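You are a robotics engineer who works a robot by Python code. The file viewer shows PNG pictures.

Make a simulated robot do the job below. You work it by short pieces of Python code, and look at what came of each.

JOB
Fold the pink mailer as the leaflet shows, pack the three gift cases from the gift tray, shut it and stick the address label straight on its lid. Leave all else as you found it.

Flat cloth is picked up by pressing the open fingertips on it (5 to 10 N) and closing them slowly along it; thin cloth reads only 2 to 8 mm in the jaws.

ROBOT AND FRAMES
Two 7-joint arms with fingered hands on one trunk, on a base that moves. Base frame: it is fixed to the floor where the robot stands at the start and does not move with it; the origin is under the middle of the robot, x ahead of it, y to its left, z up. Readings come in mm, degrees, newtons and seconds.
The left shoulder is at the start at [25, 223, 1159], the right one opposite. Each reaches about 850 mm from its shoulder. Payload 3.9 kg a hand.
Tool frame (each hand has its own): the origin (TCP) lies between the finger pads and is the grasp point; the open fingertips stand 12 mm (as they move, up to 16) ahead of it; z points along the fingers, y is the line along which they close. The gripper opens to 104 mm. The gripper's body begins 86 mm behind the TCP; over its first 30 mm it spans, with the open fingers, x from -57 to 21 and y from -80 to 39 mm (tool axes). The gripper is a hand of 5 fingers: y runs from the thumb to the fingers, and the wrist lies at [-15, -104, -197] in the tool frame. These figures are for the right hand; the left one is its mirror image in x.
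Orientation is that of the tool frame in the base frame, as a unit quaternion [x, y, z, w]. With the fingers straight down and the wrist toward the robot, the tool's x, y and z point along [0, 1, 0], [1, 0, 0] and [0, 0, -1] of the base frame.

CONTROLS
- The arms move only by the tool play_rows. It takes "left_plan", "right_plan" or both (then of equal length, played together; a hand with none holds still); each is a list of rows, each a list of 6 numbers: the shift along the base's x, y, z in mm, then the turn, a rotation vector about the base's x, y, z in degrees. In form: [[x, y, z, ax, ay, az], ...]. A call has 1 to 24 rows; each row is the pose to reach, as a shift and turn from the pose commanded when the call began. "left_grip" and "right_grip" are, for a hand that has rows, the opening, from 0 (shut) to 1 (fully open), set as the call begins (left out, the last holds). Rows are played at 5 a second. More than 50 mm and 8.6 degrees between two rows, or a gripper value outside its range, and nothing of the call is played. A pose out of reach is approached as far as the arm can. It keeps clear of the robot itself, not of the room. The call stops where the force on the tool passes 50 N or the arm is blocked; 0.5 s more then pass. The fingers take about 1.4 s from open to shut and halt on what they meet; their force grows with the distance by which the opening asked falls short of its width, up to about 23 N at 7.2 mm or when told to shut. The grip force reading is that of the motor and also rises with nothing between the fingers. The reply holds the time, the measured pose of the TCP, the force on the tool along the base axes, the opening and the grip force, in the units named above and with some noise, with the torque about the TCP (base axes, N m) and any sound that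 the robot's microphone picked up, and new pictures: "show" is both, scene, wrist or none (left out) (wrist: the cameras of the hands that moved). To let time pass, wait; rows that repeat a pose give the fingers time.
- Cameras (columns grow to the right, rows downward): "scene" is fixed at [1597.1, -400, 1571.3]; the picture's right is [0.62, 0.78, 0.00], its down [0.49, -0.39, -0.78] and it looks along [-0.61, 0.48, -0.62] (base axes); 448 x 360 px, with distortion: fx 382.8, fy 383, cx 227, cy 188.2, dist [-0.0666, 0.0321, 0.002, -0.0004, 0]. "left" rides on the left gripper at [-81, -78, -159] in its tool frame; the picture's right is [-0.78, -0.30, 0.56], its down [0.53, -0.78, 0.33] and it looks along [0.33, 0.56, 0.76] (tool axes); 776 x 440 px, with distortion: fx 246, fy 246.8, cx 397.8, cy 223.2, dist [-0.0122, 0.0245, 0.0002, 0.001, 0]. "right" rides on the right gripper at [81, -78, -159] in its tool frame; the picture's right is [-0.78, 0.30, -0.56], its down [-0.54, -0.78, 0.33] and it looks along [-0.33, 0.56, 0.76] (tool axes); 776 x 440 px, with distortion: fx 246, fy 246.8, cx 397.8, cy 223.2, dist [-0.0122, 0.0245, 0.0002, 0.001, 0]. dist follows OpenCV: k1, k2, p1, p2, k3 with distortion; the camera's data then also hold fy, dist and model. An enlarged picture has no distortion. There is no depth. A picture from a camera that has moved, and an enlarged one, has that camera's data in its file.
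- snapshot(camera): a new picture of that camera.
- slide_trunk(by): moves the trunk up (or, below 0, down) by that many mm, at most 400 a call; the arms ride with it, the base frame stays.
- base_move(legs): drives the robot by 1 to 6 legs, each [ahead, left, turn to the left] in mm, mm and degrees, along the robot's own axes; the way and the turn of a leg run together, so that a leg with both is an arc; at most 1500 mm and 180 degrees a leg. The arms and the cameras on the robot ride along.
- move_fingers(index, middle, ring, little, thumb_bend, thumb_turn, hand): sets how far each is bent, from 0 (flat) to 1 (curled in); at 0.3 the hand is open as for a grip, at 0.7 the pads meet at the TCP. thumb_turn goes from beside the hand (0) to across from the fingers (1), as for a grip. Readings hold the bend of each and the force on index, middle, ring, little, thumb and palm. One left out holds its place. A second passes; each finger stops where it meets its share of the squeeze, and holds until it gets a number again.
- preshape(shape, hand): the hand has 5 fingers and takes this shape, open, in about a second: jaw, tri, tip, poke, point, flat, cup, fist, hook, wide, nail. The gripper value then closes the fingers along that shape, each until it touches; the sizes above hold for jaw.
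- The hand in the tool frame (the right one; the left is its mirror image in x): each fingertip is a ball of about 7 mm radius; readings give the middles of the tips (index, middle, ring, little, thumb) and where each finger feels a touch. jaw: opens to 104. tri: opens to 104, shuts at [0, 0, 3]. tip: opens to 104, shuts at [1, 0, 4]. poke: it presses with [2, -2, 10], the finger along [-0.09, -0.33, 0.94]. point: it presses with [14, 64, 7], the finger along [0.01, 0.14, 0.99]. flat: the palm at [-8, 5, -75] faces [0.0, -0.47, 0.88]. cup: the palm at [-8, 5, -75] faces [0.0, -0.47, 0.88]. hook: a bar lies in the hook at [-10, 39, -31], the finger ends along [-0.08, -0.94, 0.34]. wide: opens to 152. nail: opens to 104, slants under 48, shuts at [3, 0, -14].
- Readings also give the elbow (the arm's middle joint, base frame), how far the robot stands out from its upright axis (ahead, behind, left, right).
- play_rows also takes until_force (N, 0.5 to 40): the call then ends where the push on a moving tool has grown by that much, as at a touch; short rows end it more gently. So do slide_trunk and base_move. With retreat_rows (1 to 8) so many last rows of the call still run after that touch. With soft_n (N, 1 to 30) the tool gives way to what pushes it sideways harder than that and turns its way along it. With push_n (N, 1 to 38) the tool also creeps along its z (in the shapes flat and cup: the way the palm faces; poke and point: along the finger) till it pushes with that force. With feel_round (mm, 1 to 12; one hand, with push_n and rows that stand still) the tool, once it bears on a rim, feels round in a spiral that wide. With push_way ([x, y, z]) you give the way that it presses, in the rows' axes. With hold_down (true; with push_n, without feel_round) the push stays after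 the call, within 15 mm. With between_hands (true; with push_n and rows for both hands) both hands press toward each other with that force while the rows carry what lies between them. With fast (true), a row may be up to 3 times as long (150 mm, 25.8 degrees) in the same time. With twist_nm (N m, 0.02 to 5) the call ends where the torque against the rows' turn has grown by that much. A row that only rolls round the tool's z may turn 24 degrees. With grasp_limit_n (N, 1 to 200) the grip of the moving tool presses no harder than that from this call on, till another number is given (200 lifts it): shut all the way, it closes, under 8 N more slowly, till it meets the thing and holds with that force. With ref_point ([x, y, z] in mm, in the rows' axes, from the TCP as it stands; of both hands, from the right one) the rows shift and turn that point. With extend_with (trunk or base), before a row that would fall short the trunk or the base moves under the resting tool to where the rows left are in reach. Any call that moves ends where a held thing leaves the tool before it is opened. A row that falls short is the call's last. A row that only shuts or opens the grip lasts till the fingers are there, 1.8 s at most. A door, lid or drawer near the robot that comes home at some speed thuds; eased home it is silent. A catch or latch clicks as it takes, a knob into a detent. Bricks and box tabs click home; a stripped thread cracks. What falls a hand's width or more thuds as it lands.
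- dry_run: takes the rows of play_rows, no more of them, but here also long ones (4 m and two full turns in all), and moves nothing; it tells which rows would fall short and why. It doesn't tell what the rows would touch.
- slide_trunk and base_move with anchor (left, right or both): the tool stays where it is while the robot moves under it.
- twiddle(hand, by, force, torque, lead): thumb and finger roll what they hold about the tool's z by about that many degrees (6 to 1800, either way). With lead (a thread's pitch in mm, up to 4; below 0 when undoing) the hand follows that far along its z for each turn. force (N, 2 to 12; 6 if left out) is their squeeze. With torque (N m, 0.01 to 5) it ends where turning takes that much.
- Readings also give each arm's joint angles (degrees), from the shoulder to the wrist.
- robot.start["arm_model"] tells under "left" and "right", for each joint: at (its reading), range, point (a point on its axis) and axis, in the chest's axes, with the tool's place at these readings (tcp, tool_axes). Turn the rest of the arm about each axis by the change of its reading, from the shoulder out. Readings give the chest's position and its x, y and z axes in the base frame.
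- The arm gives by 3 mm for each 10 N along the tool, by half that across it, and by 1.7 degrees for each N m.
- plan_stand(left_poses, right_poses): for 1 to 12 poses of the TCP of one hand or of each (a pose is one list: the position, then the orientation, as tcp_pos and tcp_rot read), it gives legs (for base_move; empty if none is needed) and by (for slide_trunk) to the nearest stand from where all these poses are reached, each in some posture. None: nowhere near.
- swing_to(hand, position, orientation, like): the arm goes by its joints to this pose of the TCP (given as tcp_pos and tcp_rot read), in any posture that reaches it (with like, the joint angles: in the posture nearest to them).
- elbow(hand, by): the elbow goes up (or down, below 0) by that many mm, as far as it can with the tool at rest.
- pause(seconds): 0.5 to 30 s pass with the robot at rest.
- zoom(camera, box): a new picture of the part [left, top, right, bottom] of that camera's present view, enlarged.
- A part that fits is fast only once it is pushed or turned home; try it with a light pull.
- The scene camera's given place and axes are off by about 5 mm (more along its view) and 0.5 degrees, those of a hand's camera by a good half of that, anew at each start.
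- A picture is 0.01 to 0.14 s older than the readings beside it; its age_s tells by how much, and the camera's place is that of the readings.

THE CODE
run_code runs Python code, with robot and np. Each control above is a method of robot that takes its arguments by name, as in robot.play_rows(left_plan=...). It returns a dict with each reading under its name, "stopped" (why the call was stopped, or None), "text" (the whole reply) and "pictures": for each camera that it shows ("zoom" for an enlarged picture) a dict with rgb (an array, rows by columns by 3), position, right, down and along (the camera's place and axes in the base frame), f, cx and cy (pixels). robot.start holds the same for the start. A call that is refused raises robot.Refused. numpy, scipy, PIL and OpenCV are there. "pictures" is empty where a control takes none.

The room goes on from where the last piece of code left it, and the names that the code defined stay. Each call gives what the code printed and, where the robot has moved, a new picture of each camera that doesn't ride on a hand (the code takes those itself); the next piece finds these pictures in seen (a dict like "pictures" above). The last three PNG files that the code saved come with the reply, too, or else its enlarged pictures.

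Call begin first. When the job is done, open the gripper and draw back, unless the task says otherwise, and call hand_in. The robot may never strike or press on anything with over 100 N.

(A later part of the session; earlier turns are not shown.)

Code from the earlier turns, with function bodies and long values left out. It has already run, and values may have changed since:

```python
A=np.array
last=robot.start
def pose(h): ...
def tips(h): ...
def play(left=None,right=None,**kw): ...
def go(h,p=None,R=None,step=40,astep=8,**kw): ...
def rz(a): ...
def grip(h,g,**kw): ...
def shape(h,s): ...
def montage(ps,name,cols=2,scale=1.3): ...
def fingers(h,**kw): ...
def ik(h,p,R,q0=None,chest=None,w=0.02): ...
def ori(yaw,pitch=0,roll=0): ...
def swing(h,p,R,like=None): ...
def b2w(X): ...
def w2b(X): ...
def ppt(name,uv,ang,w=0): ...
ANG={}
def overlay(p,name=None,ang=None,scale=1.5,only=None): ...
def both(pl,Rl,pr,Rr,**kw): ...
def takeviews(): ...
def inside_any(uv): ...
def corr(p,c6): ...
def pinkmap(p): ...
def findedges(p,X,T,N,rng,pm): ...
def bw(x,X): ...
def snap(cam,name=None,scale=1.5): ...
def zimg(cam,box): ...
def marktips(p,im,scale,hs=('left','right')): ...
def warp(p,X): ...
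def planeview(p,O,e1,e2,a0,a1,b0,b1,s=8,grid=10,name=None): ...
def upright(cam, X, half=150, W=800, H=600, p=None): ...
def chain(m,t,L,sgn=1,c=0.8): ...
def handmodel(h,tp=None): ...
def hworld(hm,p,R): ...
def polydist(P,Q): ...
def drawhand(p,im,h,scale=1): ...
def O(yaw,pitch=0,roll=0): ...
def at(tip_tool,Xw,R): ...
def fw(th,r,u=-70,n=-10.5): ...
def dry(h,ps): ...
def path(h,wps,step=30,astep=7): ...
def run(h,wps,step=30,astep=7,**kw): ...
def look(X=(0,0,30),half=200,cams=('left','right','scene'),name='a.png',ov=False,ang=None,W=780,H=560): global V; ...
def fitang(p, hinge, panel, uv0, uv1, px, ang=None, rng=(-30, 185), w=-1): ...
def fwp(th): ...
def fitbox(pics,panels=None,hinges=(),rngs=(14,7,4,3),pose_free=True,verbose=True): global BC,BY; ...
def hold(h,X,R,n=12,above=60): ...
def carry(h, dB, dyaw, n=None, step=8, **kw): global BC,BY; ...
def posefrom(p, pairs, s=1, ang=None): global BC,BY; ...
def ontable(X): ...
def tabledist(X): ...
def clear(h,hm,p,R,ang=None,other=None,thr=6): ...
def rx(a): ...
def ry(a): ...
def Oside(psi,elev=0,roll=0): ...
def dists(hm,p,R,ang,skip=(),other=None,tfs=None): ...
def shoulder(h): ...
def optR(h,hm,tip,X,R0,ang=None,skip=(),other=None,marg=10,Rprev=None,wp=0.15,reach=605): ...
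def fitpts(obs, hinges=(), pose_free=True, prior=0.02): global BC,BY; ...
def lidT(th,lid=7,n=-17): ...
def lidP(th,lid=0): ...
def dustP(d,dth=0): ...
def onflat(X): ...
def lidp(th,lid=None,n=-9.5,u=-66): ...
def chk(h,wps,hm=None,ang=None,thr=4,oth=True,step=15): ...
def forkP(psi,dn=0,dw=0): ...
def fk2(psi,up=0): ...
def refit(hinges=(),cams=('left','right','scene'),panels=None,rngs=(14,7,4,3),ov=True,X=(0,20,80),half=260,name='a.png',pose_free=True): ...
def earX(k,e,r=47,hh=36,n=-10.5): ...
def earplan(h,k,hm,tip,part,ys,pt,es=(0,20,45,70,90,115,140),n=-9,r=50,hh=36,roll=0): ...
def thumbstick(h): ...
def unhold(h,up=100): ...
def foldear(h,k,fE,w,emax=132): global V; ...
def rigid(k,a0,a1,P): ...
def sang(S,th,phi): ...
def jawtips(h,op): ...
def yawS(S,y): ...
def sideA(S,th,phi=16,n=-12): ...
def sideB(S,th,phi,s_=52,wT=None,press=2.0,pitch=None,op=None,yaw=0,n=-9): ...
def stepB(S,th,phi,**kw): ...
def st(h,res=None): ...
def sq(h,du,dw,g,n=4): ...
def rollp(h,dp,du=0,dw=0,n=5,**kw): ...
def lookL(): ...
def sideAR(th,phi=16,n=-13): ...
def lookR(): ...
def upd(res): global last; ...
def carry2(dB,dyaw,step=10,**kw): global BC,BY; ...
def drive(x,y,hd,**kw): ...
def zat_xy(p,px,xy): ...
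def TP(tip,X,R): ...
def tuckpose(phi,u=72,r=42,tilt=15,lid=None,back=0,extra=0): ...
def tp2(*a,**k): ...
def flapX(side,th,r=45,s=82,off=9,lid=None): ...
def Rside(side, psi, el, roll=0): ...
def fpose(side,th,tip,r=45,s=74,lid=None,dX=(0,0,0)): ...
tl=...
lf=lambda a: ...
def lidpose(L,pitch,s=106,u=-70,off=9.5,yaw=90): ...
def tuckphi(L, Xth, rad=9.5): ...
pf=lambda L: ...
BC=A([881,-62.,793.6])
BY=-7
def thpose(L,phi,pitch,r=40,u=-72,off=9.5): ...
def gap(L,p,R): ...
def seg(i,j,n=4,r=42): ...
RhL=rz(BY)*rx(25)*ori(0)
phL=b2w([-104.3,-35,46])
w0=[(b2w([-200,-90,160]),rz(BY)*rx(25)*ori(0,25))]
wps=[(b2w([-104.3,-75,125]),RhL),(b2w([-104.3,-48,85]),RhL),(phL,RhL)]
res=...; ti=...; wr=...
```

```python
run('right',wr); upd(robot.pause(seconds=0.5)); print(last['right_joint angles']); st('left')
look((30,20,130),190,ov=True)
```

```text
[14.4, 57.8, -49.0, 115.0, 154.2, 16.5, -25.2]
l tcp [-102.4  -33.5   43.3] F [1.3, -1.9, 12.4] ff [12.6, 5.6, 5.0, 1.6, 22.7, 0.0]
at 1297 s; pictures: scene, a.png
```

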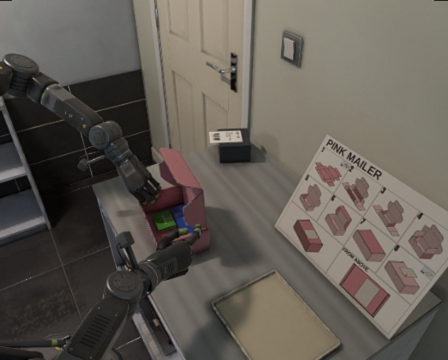

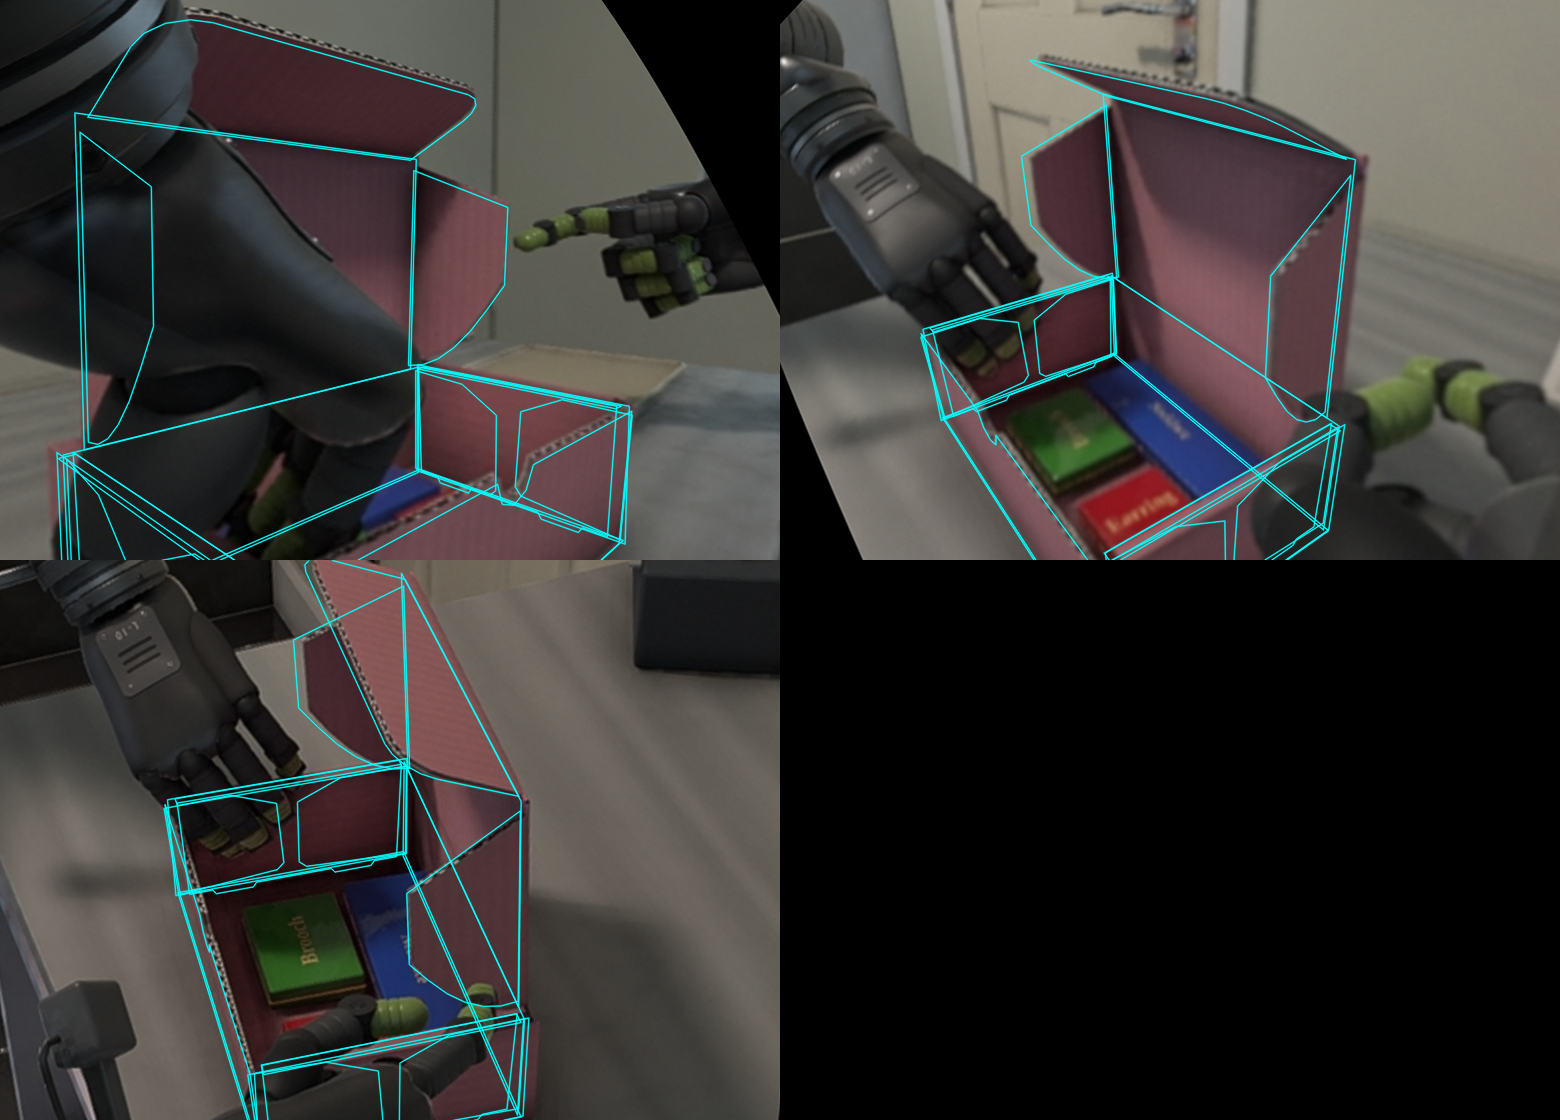

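```python
L,R_,S_=V['left'],V['right'],V['scene']
obs=[(L,(412,158),'lid',(97.3,265.3)),(S_,(526,241),'lid',(97.3,265.3)),(R_,(584,158),'lid',(97.3,265.3)),(R_,(332,97),'lid',(-97.3,265.3)),(L,(505,203),'dR',(156.8,237)),(S_,(409,333),'dR',(156.8,237)),(R_,(497,275),'dR',(156.8,237)),(R_,(250,156),'dL',(-156.8,237)),(S_,(302,80),'dL',(-156.8,237)),
 (L,(626,404),'front',(105,-134.7)),(S_,(169,248),'front',(-105,-134.7)),(R_,(146,336),'front',(-105,-134.7)),(S_,(256,516),'front',(105,-134.7)),(S_,(525,450),'back',(104,135.5))]
fitpts(obs,hinges=('lid','dR','dL'),prior=0.02)
l0=ANG['lid']
res=run('right',[fpose(1,58,ti,r=45,dX=(8,0,0)),fpose(1,70,ti,r=45)],step=10,until_force=3)
res=play(right=[fpose(1,a,ti,r=45,lid=np.interp(a,[90,137],[l0,l0-3])) for a in np.linspace(75,136,15)],until_force=4); st('right',res); st('left')
look((20,20,130),190,ov=True,ang={**ANG,'dR':136,'lid':l0-3},name='b.png',cams=('right','scene'))
res=play(right=[fpose(1,a,ti,r=45) for a in np.linspace(126,76,8)]+[fpose(1,76,ti,r=45,dX=(30,-5,0))]); upd(robot.pause(seconds=0.7))
ANG.update(dR=88)
look((20,20,130),190,ov=True)
```

```text
res [1.3 1.4 0.3 2.9 1.9 1.7 0.9 0.7 1.  2.6 1.7 1.9 0.7 3.9] [889.5 -39.4 793.6] -13.2 {'lid': 1.6, 'dR': 76.8, 'dL': 91.3}
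r tcp [ 33.2 -18.  132. ] F [1.4, -0.7, -0.1] ff [1.9, 0.0, 0.0, 0.0, 0.1, 0.0]  
l tcp [-106.3  -35.6   41.8] F [-1.6, -0.7, 12.6] ff [13.2, 4.5, 1.7, 1.3, 21.3, 0.0]
at 1306 s; pictures: scene, b.png, a.png
```

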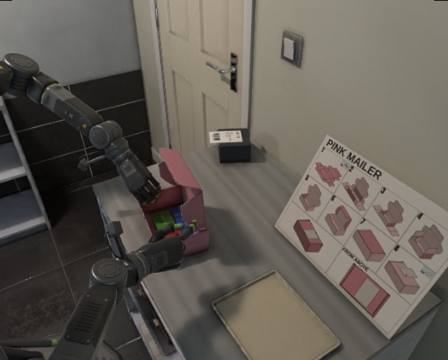

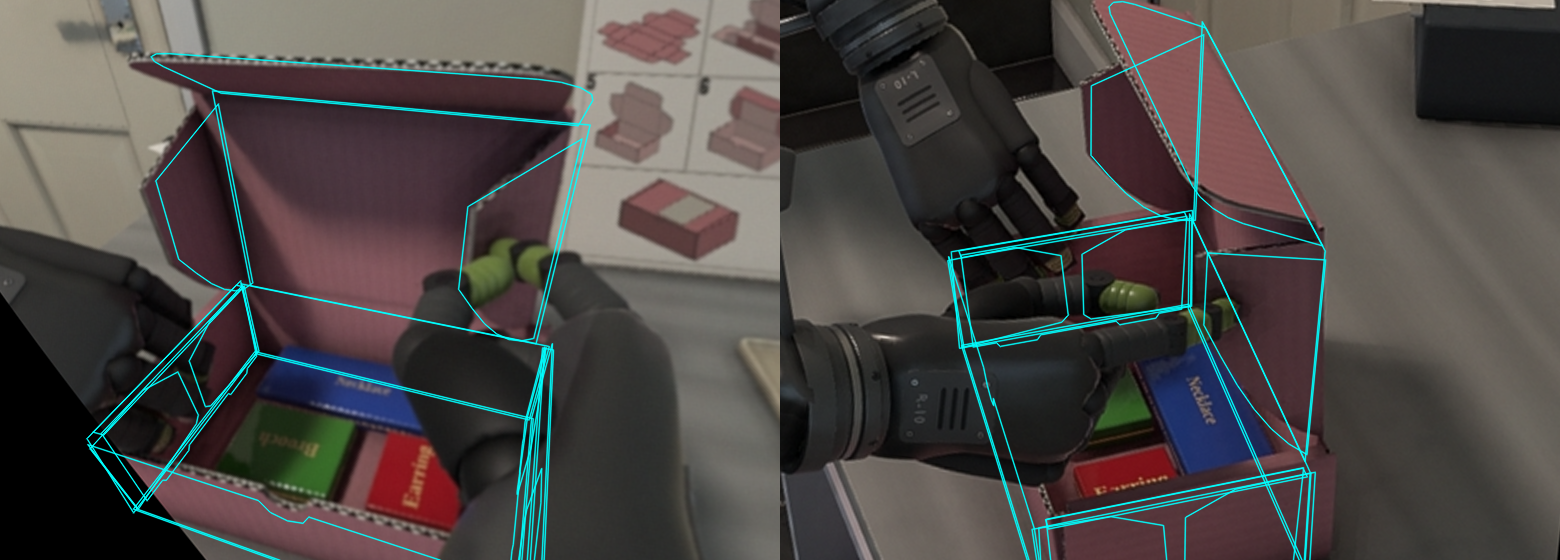

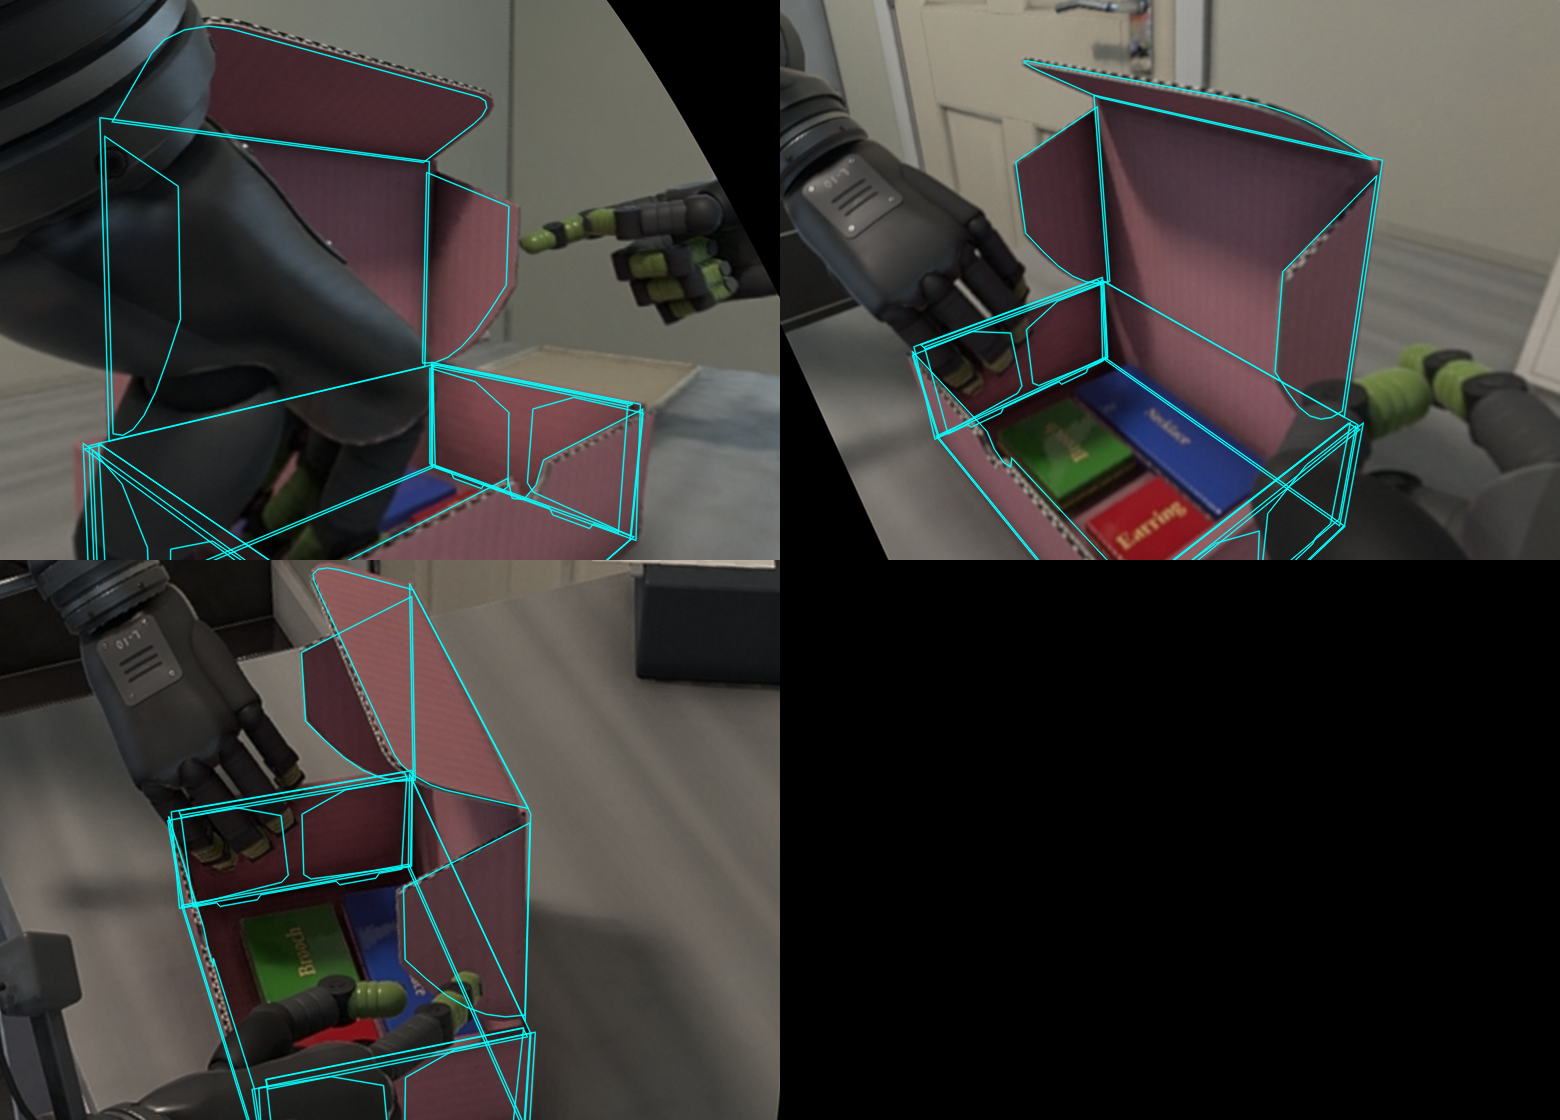

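```python
L,R_,S_=V['left'],V['right'],V['scene']
obs=[(L,(433,159),'lid',(97.3,265.3)),(S_,(524,248),'lid',(97.3,265.3)),(R_,(598,160),'lid',(97.3,265.3)),(R_,(316,97),'lid',(-97.3,265.3)),(L,(518,203),'dR',(156.8,237)),(L,(516,286),'dR',(156.8,193)),(S_,(397,330),'dR',(156.8,237)),(R_,(505,277),'dR',(156.8,237)),(R_,(235,162),'dL',(-156.8,237)),(S_,(301,90),'dL',(-156.8,237)),
 (L,(648,407),'front',(105,-134.7)),(S_,(169,259),'front',(-105,-134.7)),(R_,(135,351),'front',(-105,-134.7)),(L,(436,365),'back',(104,135.5)),(S_,(411,212),'back',(-104,135.5))]
fitpts(obs,hinges=('lid','dR','dL'),prior=0.02)
Rs=Rside(1,-28,33); Xs=A([89,76.5,44.])
wr=[fpose(1,30,ti,r=47,dX=(50,-10,0)),(at(ti,b2w(Xs+[45,22,25]),Rs),Rs),(at(ti,b2w(Xs+[8,8,0]),Rs),Rs),(at(ti,b2w(Xs),Rs),Rs)]
chk('right',wr,thr=3); print(last['left_joint angles'],last['right_joint angles'])
```

```text
res [1.1 3.2 0.9 1.5 1.8 1.6 1.6 0.2 0.7 0.3 1.8 2.6 2.  0.1 1.8] [888.9 -40.7 793.6] -14.2 {'lid': 1.6, 'dR': 84.6, 'dL': 90.5}
   16 / 17 [124.5  25.3  33.5] index/back:3
every row is in reach
[75.1, 43.7, -107.2, 95.5, -88.1, 21.3, 118.9] [20.1, 55.6, -58.7, 118.4, 148.7, 30.9, -19.2]
at 1306 s; pictures: scene
```

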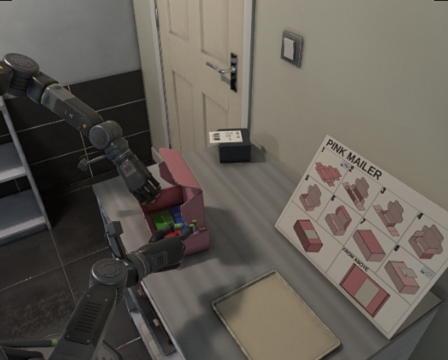

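```python
l0=ANG['lid']
res=run('right',[fpose(1,78,ti,r=45)],step=10,until_force=3)
res=play(right=[fpose(1,a,ti,r=45,lid=np.interp(a,[90,140],[l0,l0-3])) for a in np.linspace(84,141,15)],until_force=4); st('right',res); st('left')
res=play(right=[fpose(1,a,ti,r=45) for a in np.linspace(128,76,8)]+[fpose(1,76,ti,r=45,dX=(30,-5,0))]); upd(robot.pause(seconds=0.7))
ANG.update(dR=88)
look((20,20,130),190,ov=True)
```

```text
r tcp [ 28.9 -15.8 132.9] F [2.0, -0.5, 0.8] ff [1.8, 0.0, 0.1, 0.0, 0.1, 0.1]  
l tcp [-105.2  -37.4   42.8] F [-3.1, -1.9, 12.8] ff [13.2, 4.7, 1.4, 0.1, 21.4, 0.1]
at 1316 s; pictures: scene, a.png
```

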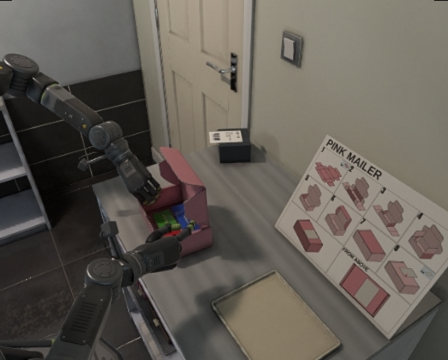

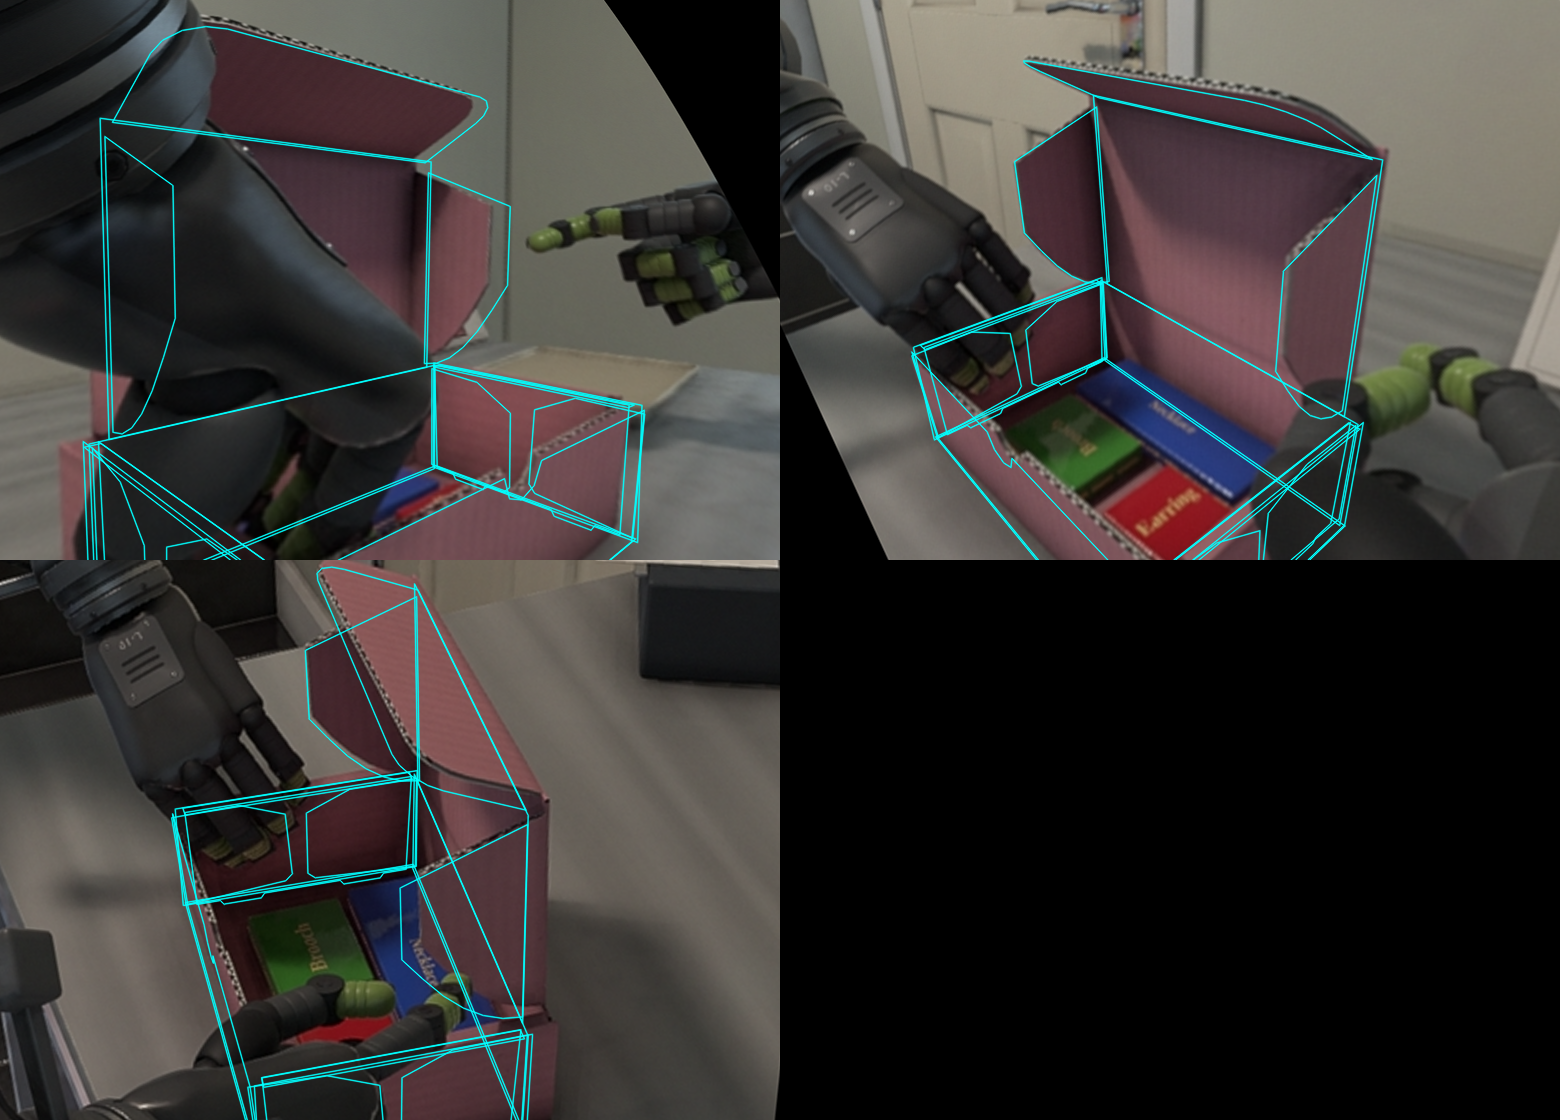

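```python
L,R_,S_=V['left'],V['right'],V['scene']
obs=[(L,(418,162),'lid',(97.3,265.3)),(S_,(546,239),'lid',(97.3,265.3)),(R_,(606,150),'lid',(97.3,265.3)),(R_,(312,97),'lid',(-97.3,265.3)),(L,(490,203),'dR',(156.8,237)),(L,(489,284),'dR',(156.8,193)),(S_,(418,315),'dR',(156.8,237)),(R_,(508,257),'dR',(156.8,237)),(R_,(235,163),'dL',(-156.8,237)),(S_,(306,88),'dL',(-156.8,237)),
 (L,(622,402),'front',(105,-134.7)),(S_,(176,259),'front',(-105,-134.7)),(R_,(138,352),'front',(-105,-134.7)),(L,(423,366),'back',(104,135.5)),(S_,(544,450),'back',(104,135.5))]
fitpts(obs,hinges=('lid','dR','dL'),prior=0.02)
```

```text
res [2.  3.1 1.2 2.  1.9 1.  0.8 0.6 1.5 0.5 1.8 2.2 1.8 4.  6.1] [889.  -34.9 793.6] -11.7 {'lid': 1.6, 'dR': 91.6, 'dL': 90.5}
at 1316 s; pictures: none, as the robot has not moved
```

```python
Rs=Rside(1,-28,33); Xs=A([89,76.5,44.])
wr=[fpose(1,30,ti,r=47,dX=(50,-10,0)),(at(ti,b2w(Xs+[45,22,25]),Rs),Rs),(at(ti,b2w(Xs+[3,12,0]),Rs),Rs)]
chk('right',wr,thr=3); run('right',wr[:2]); run('right',wr[2:],step=8,until_force=2)
res=go('right',at(ti,b2w(Xs+[0,-3,0]),Rs),Rs,step=1.5,until_force=1.2); st('right',res); print(w2b(tips('right')[[0,4]]))
go('left',pose('left')[0]+[0,0,3],pose('left')[1]); res=upd(robot.play_rows(left_plan=[[0]*6]*4,left_grip=0.35)); upd(robot.pause(seconds=0.5)); st('left',res)
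R=pose('left')[1]; wl=[(b2w([-104.3,-50,85]),R),(b2w([-104.3,-85,135]),R),(b2w([-170,-110,220]),O(10,20))]; chk('left',wl,thr=2); run('left',wl,step=15)
grip('left',0.54); upd(robot.pause(seconds=0.6)); fingers('left',thumb_bend=0.62); upd(robot.pause(seconds=1)); print(last['left_fingertips'],last['left_joint angles'])
tL=A(last['left_fingertips']); tth=tL[4]
def thpose(L,phi,pitch,r=40,u=72,off=9.5):
    X=ppt('tuck',[u,265.3+r],{**ANG,'lid':L,'tuck':phi},-off)+[0,0,1.5]; R=O(90,pitch); return at(tth,b2w(X),R),R
p,R=thpose(2,63,0,r=42)
dry('left',path('left',[(b2w([-40,-60,300]),O(80,10)),(p+[0,0,45],R)],150,30)+[thpose(*a) for a in ((2,63,0),(30,78,2),(40,101,11),(68,102,40),(90,95,45))])
```

```text
every row is in reach
r tcp [124.7  24.5  33.1] F [0.6, 1.4, 0.6] ff [1.2, 0.1, 0.1, 0.0, 0.0, 0.1] stopped in row 10 (right hand): the force on the tool changed by as much as was asked; the commanded pose now lies on the row's line, as far along as the tool got {'stopped in row 10 (right hand)': "the force on the tool changed by as much as was asked; the commanded pose now lies on the row's line, as far along as the tool got"}
[[ 88.1  76.9  44.9]
 [121.4  58.9  62.4]]
l tcp [-106.1  -37.4   43.7] F [-0.3, -1.0, -0.4] ff [0.0, 0.0, 0.0, 0.0, 0.0, 0.0]  
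every row is in reach
[[-5.3, 35.0, 4.0], [11.2, 35.0, 4.0], [28.3, 36.1, 0.5], [42.4, 37.3, -12.1], [-2.3, -18.4, 2.9]] [80.2, 66.8, -90.8, 104.6, -42.8, 49.0, 108.2]
left hand would fall short: row 3, 4, 5, 6, 7, 8, 9, 10 (row 3: joint 5, 7 at its end (1 is at the shoulder); short by 37.0 mm and 16.0 degrees; another posture of the arm reaches the last pose; with extend_with the robot looks for a place from which the rows are in reach)
at 1336 s; pictures: scene
```

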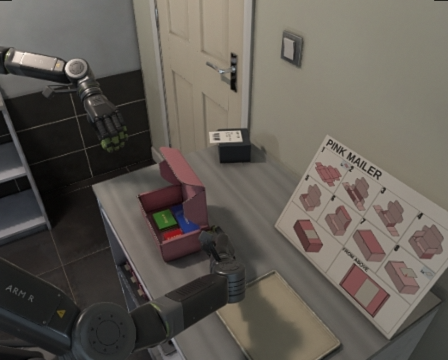

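```python
w1=[(b2w([-280,-130,300]),O(10,20)),(b2w([-380,-90,330]),O(20,20))]
chk('left',w1); run('left',w1); print(last['left_joint angles'],pose('left')[0])
tgt=(b2w([-380,-80,330]),O(50,15)); qq,e=ik('left',*tgt,q0=[55,80,-45,100,110,-55,-30]); print(qq,e)
if e<2:
    res=swing('left',*tgt,like=qq); print(res['stopped'],last['left_joint angles'])
    dry('left',path('left',[(b2w([-40,-60,300]),O(80,10)),(p+[0,0,45],R)],150,30)+[thpose(*a) for a in ((2,63,0),(30,78,2),(40,101,11),(68,102,40),(90,95,45))])
```

```text
every row is in reach
[88.9, 75.4, -80.6, 76.1, -37.5, 81.2, 104.9] [ 496.8  -45.2 1124. ]
[ 56.2  82.6 -42.5  96.7 116.7 -60.3 -37.3] 0.003340221606983699
None [58.9, 82.9, -44.5, 96.8, 117.0, -60.9, -36.8]
every row is in reach
at 1343 s; pictures: scene
```

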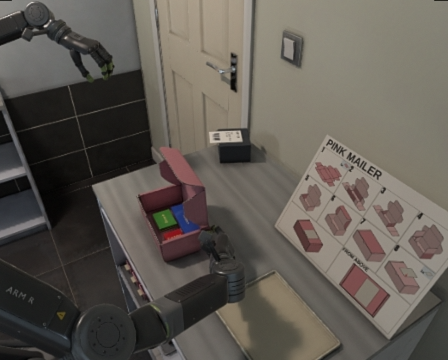

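```python
wl=[(b2w([-40,-60,300]),O(80,10)),(b2w([40,-60,290]),O(90,10))]; chk('left',wl); run('left',wl); upd(robot.pause(seconds=0.7))
look((0,0,100),200,ov=False,name='b.png'); montage([{'rgb':overlay(V[c],scale=1)} for c in ('left','right','scene')],'a.png',2,1)
```

```text
every row is in reach
at 1348 s; pictures: scene, b.png, a.png
```

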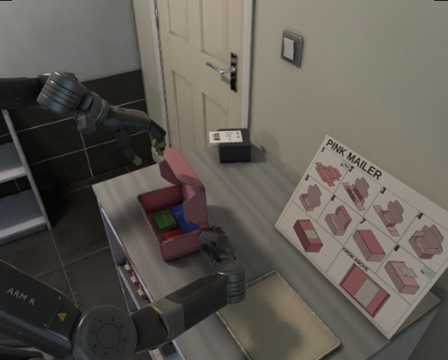

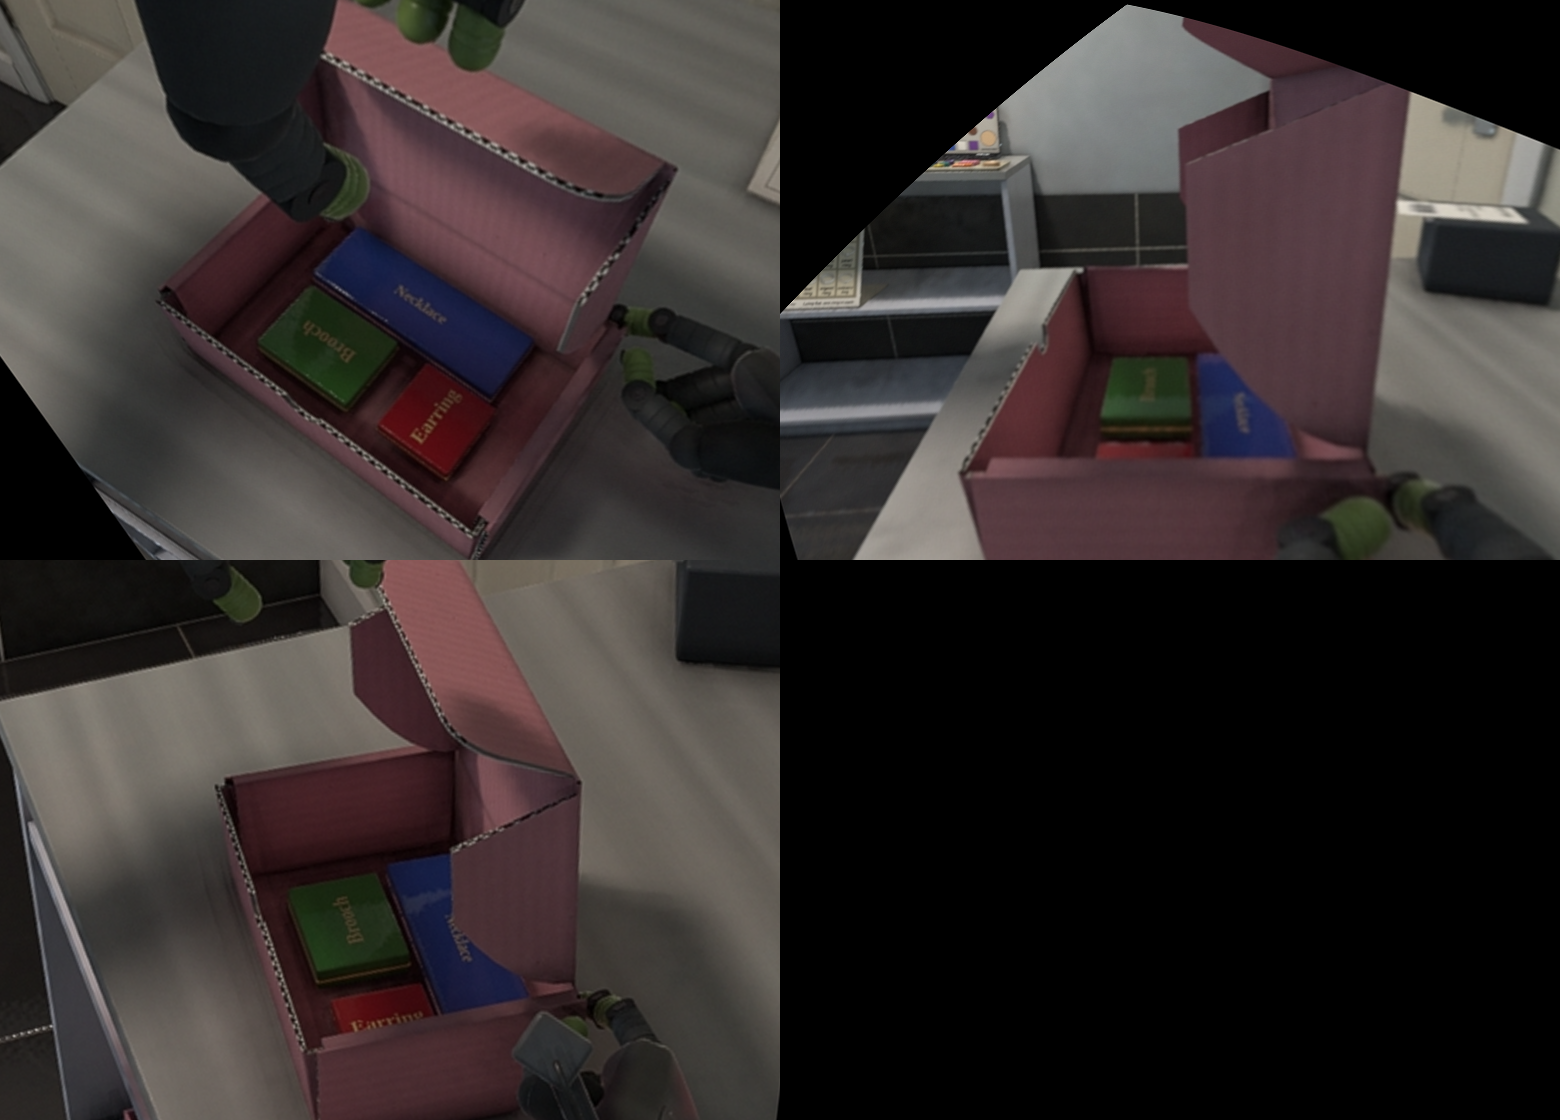

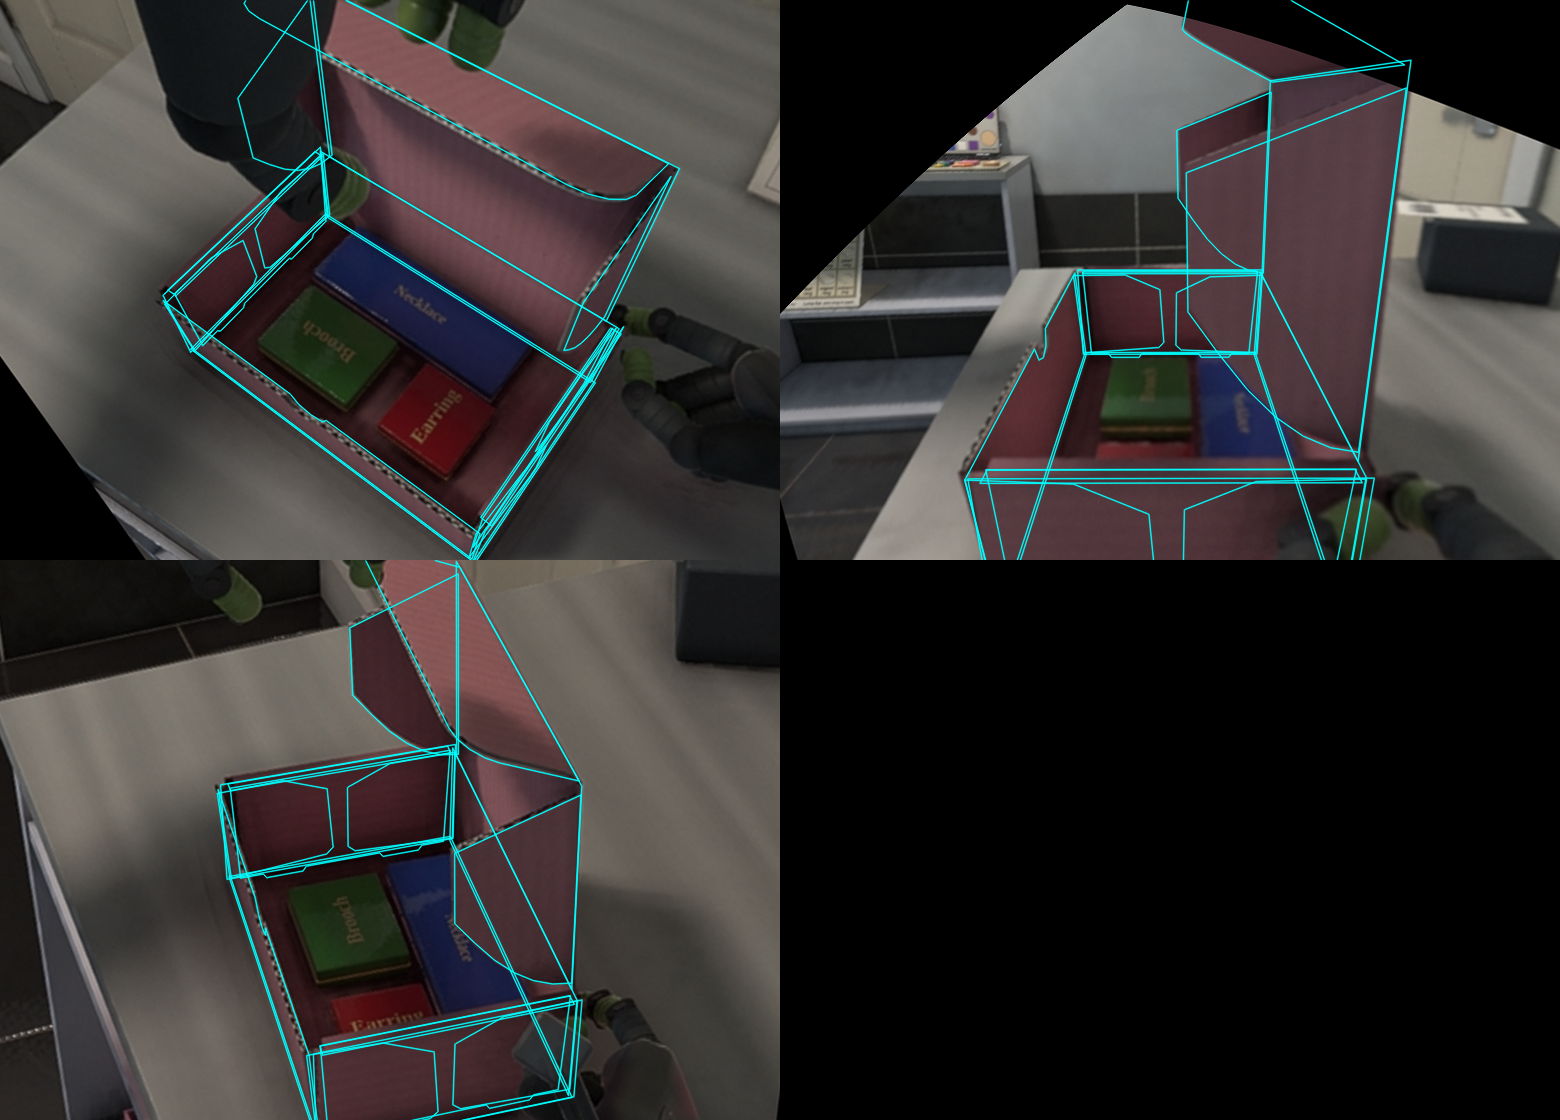

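```python
BC=BC+A([-1.5,0,0.]); tR=tL; hm=handmodel('left'); oth=(handmodel('right'),*pose('right'))
KP=A([(2,63,6),(10,67,6),(18,72,6),(24,80,4),(26,86,2),(28,93,2),(32,100,5),(40,102,14),(50,102,24),(60,102,34),(68,102,42)],float)
for L,phi,pt in KP:
    p,R=thpose(L,phi,pt,r=37); print(L,phi,pt,w2b(p+R.apply(tth)),*gap(L,p,R),clear('left',hm,p,R,{'lid':L,'tuck':phi},oth,thr=5))
```

```text
2.0 63.0 6.0 [ 72.   33.2 222.6] [157. 157. 161.] [16. 16. 17.] thumb/tuck:1
10.0 67.0 6.0 [ 72.   10.9 214.1] [148. 148. 151.] [14. 14. 15.] thumb/tuck:1
18.0 72.0 6.0 [ 72.   -9.6 201.7] [137. 137. 141.] [11. 11. 13.] thumb/tuck:1
24.0 80.0 4.0 [ 72.  -23.3 187.7] [126. 126. 128.] [6. 6. 9.] thumb/tuck:1
26.0 86.0 2.0 [ 72.  -26.9 180.5] [118. 118. 121.] [4. 4. 6.] index/lid:5 middle/lid:5 thumb/tuck:1
28.0 93.0 2.0 [ 72.  -29.6 172.7] [112. 112. 115.] [2. 2. 4.] index/lid:3 middle/lid:3 thumb/tuck:1
32.0 100.0 5.0 [ 72.  -34.6 161.5] [107. 107. 109.] [1. 1. 3.] index/lid:2 middle/lid:2 ring/lid:5 thumb/tuck:1
40.0 102.0 14.0 [ 72.  -45.6 145.4] [106. 106. 109.] [1. 1. 4.] index/lid:3 middle/lid:3 thumb/tuck:0
50.0 102.0 24.0 [ 72.  -57.1 124.7] [106. 106. 109.] [1. 1. 4.] index/lid:3 middle/lid:3 thumb/tuck:0
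60.0 102.0 34.0 [ 72.  -64.8 102.4] [106. 106. 109.] [1. 1. 4.] index/lid:3 middle/lid:3 thumb/tuck:0
68.0 102.0 42.0 [ 72.  -68.2  83.7] [106. 106. 109.] [1. 1. 4.] index/lid:3 middle/lid:3 thumb/tuck:0
at 1348 s; pictures: none, as the robot has not moved
```

```python
p,R=thpose(2,63,6,r=37)
run('left',[(p+[0,0,45],R)]); res=go('left',p+[0,0,2],R,step=8,until_force=2); st('left',res)
for i,j in ((0,3),(3,6)):
    res=play(left=seg(i,j,5,r=37),until_force=6); st('left',res); st('right')
    if res['stopped']: break
look((0,10,100),180,ov=False,name='b.png'); montage([{'rgb':overlay(V[c],ang={**ANG,'lid':32,'tuck':100},scale=1)} for c in ('left','right','scene')],'a.png',2,1)
```

```text
l tcp [ 69.8  52.4 229.7] F [0.3, 0.1, -0.3] ff [0.0, 0.0, 0.0, 0.1, 0.0, 0.0]  
l tcp [ 67.8  -6.3 192.4] F [0.3, 0.3, 1.2] ff [0.0, 0.0, 0.0, 0.1, 2.0, 0.0]  
r tcp [126.6  24.8  32.9] F [0.5, 0.7, -0.8] ff [0.0, 0.0, 0.0, 0.1, 0.0, 0.0]  
l tcp [ 70.2 -17.7 167.3] F [-0.2, -1.5, 3.6] ff [0.0, 0.0, 0.1, 0.1, 3.7, 0.1]  
r tcp [126.5  24.6  33. ] F [-0.2, 0.2, 0.6] ff [0.0, 0.0, 0.0, 0.0, 0.0, 0.1]
at 1359 s; pictures: scene, b.png, a.png
```

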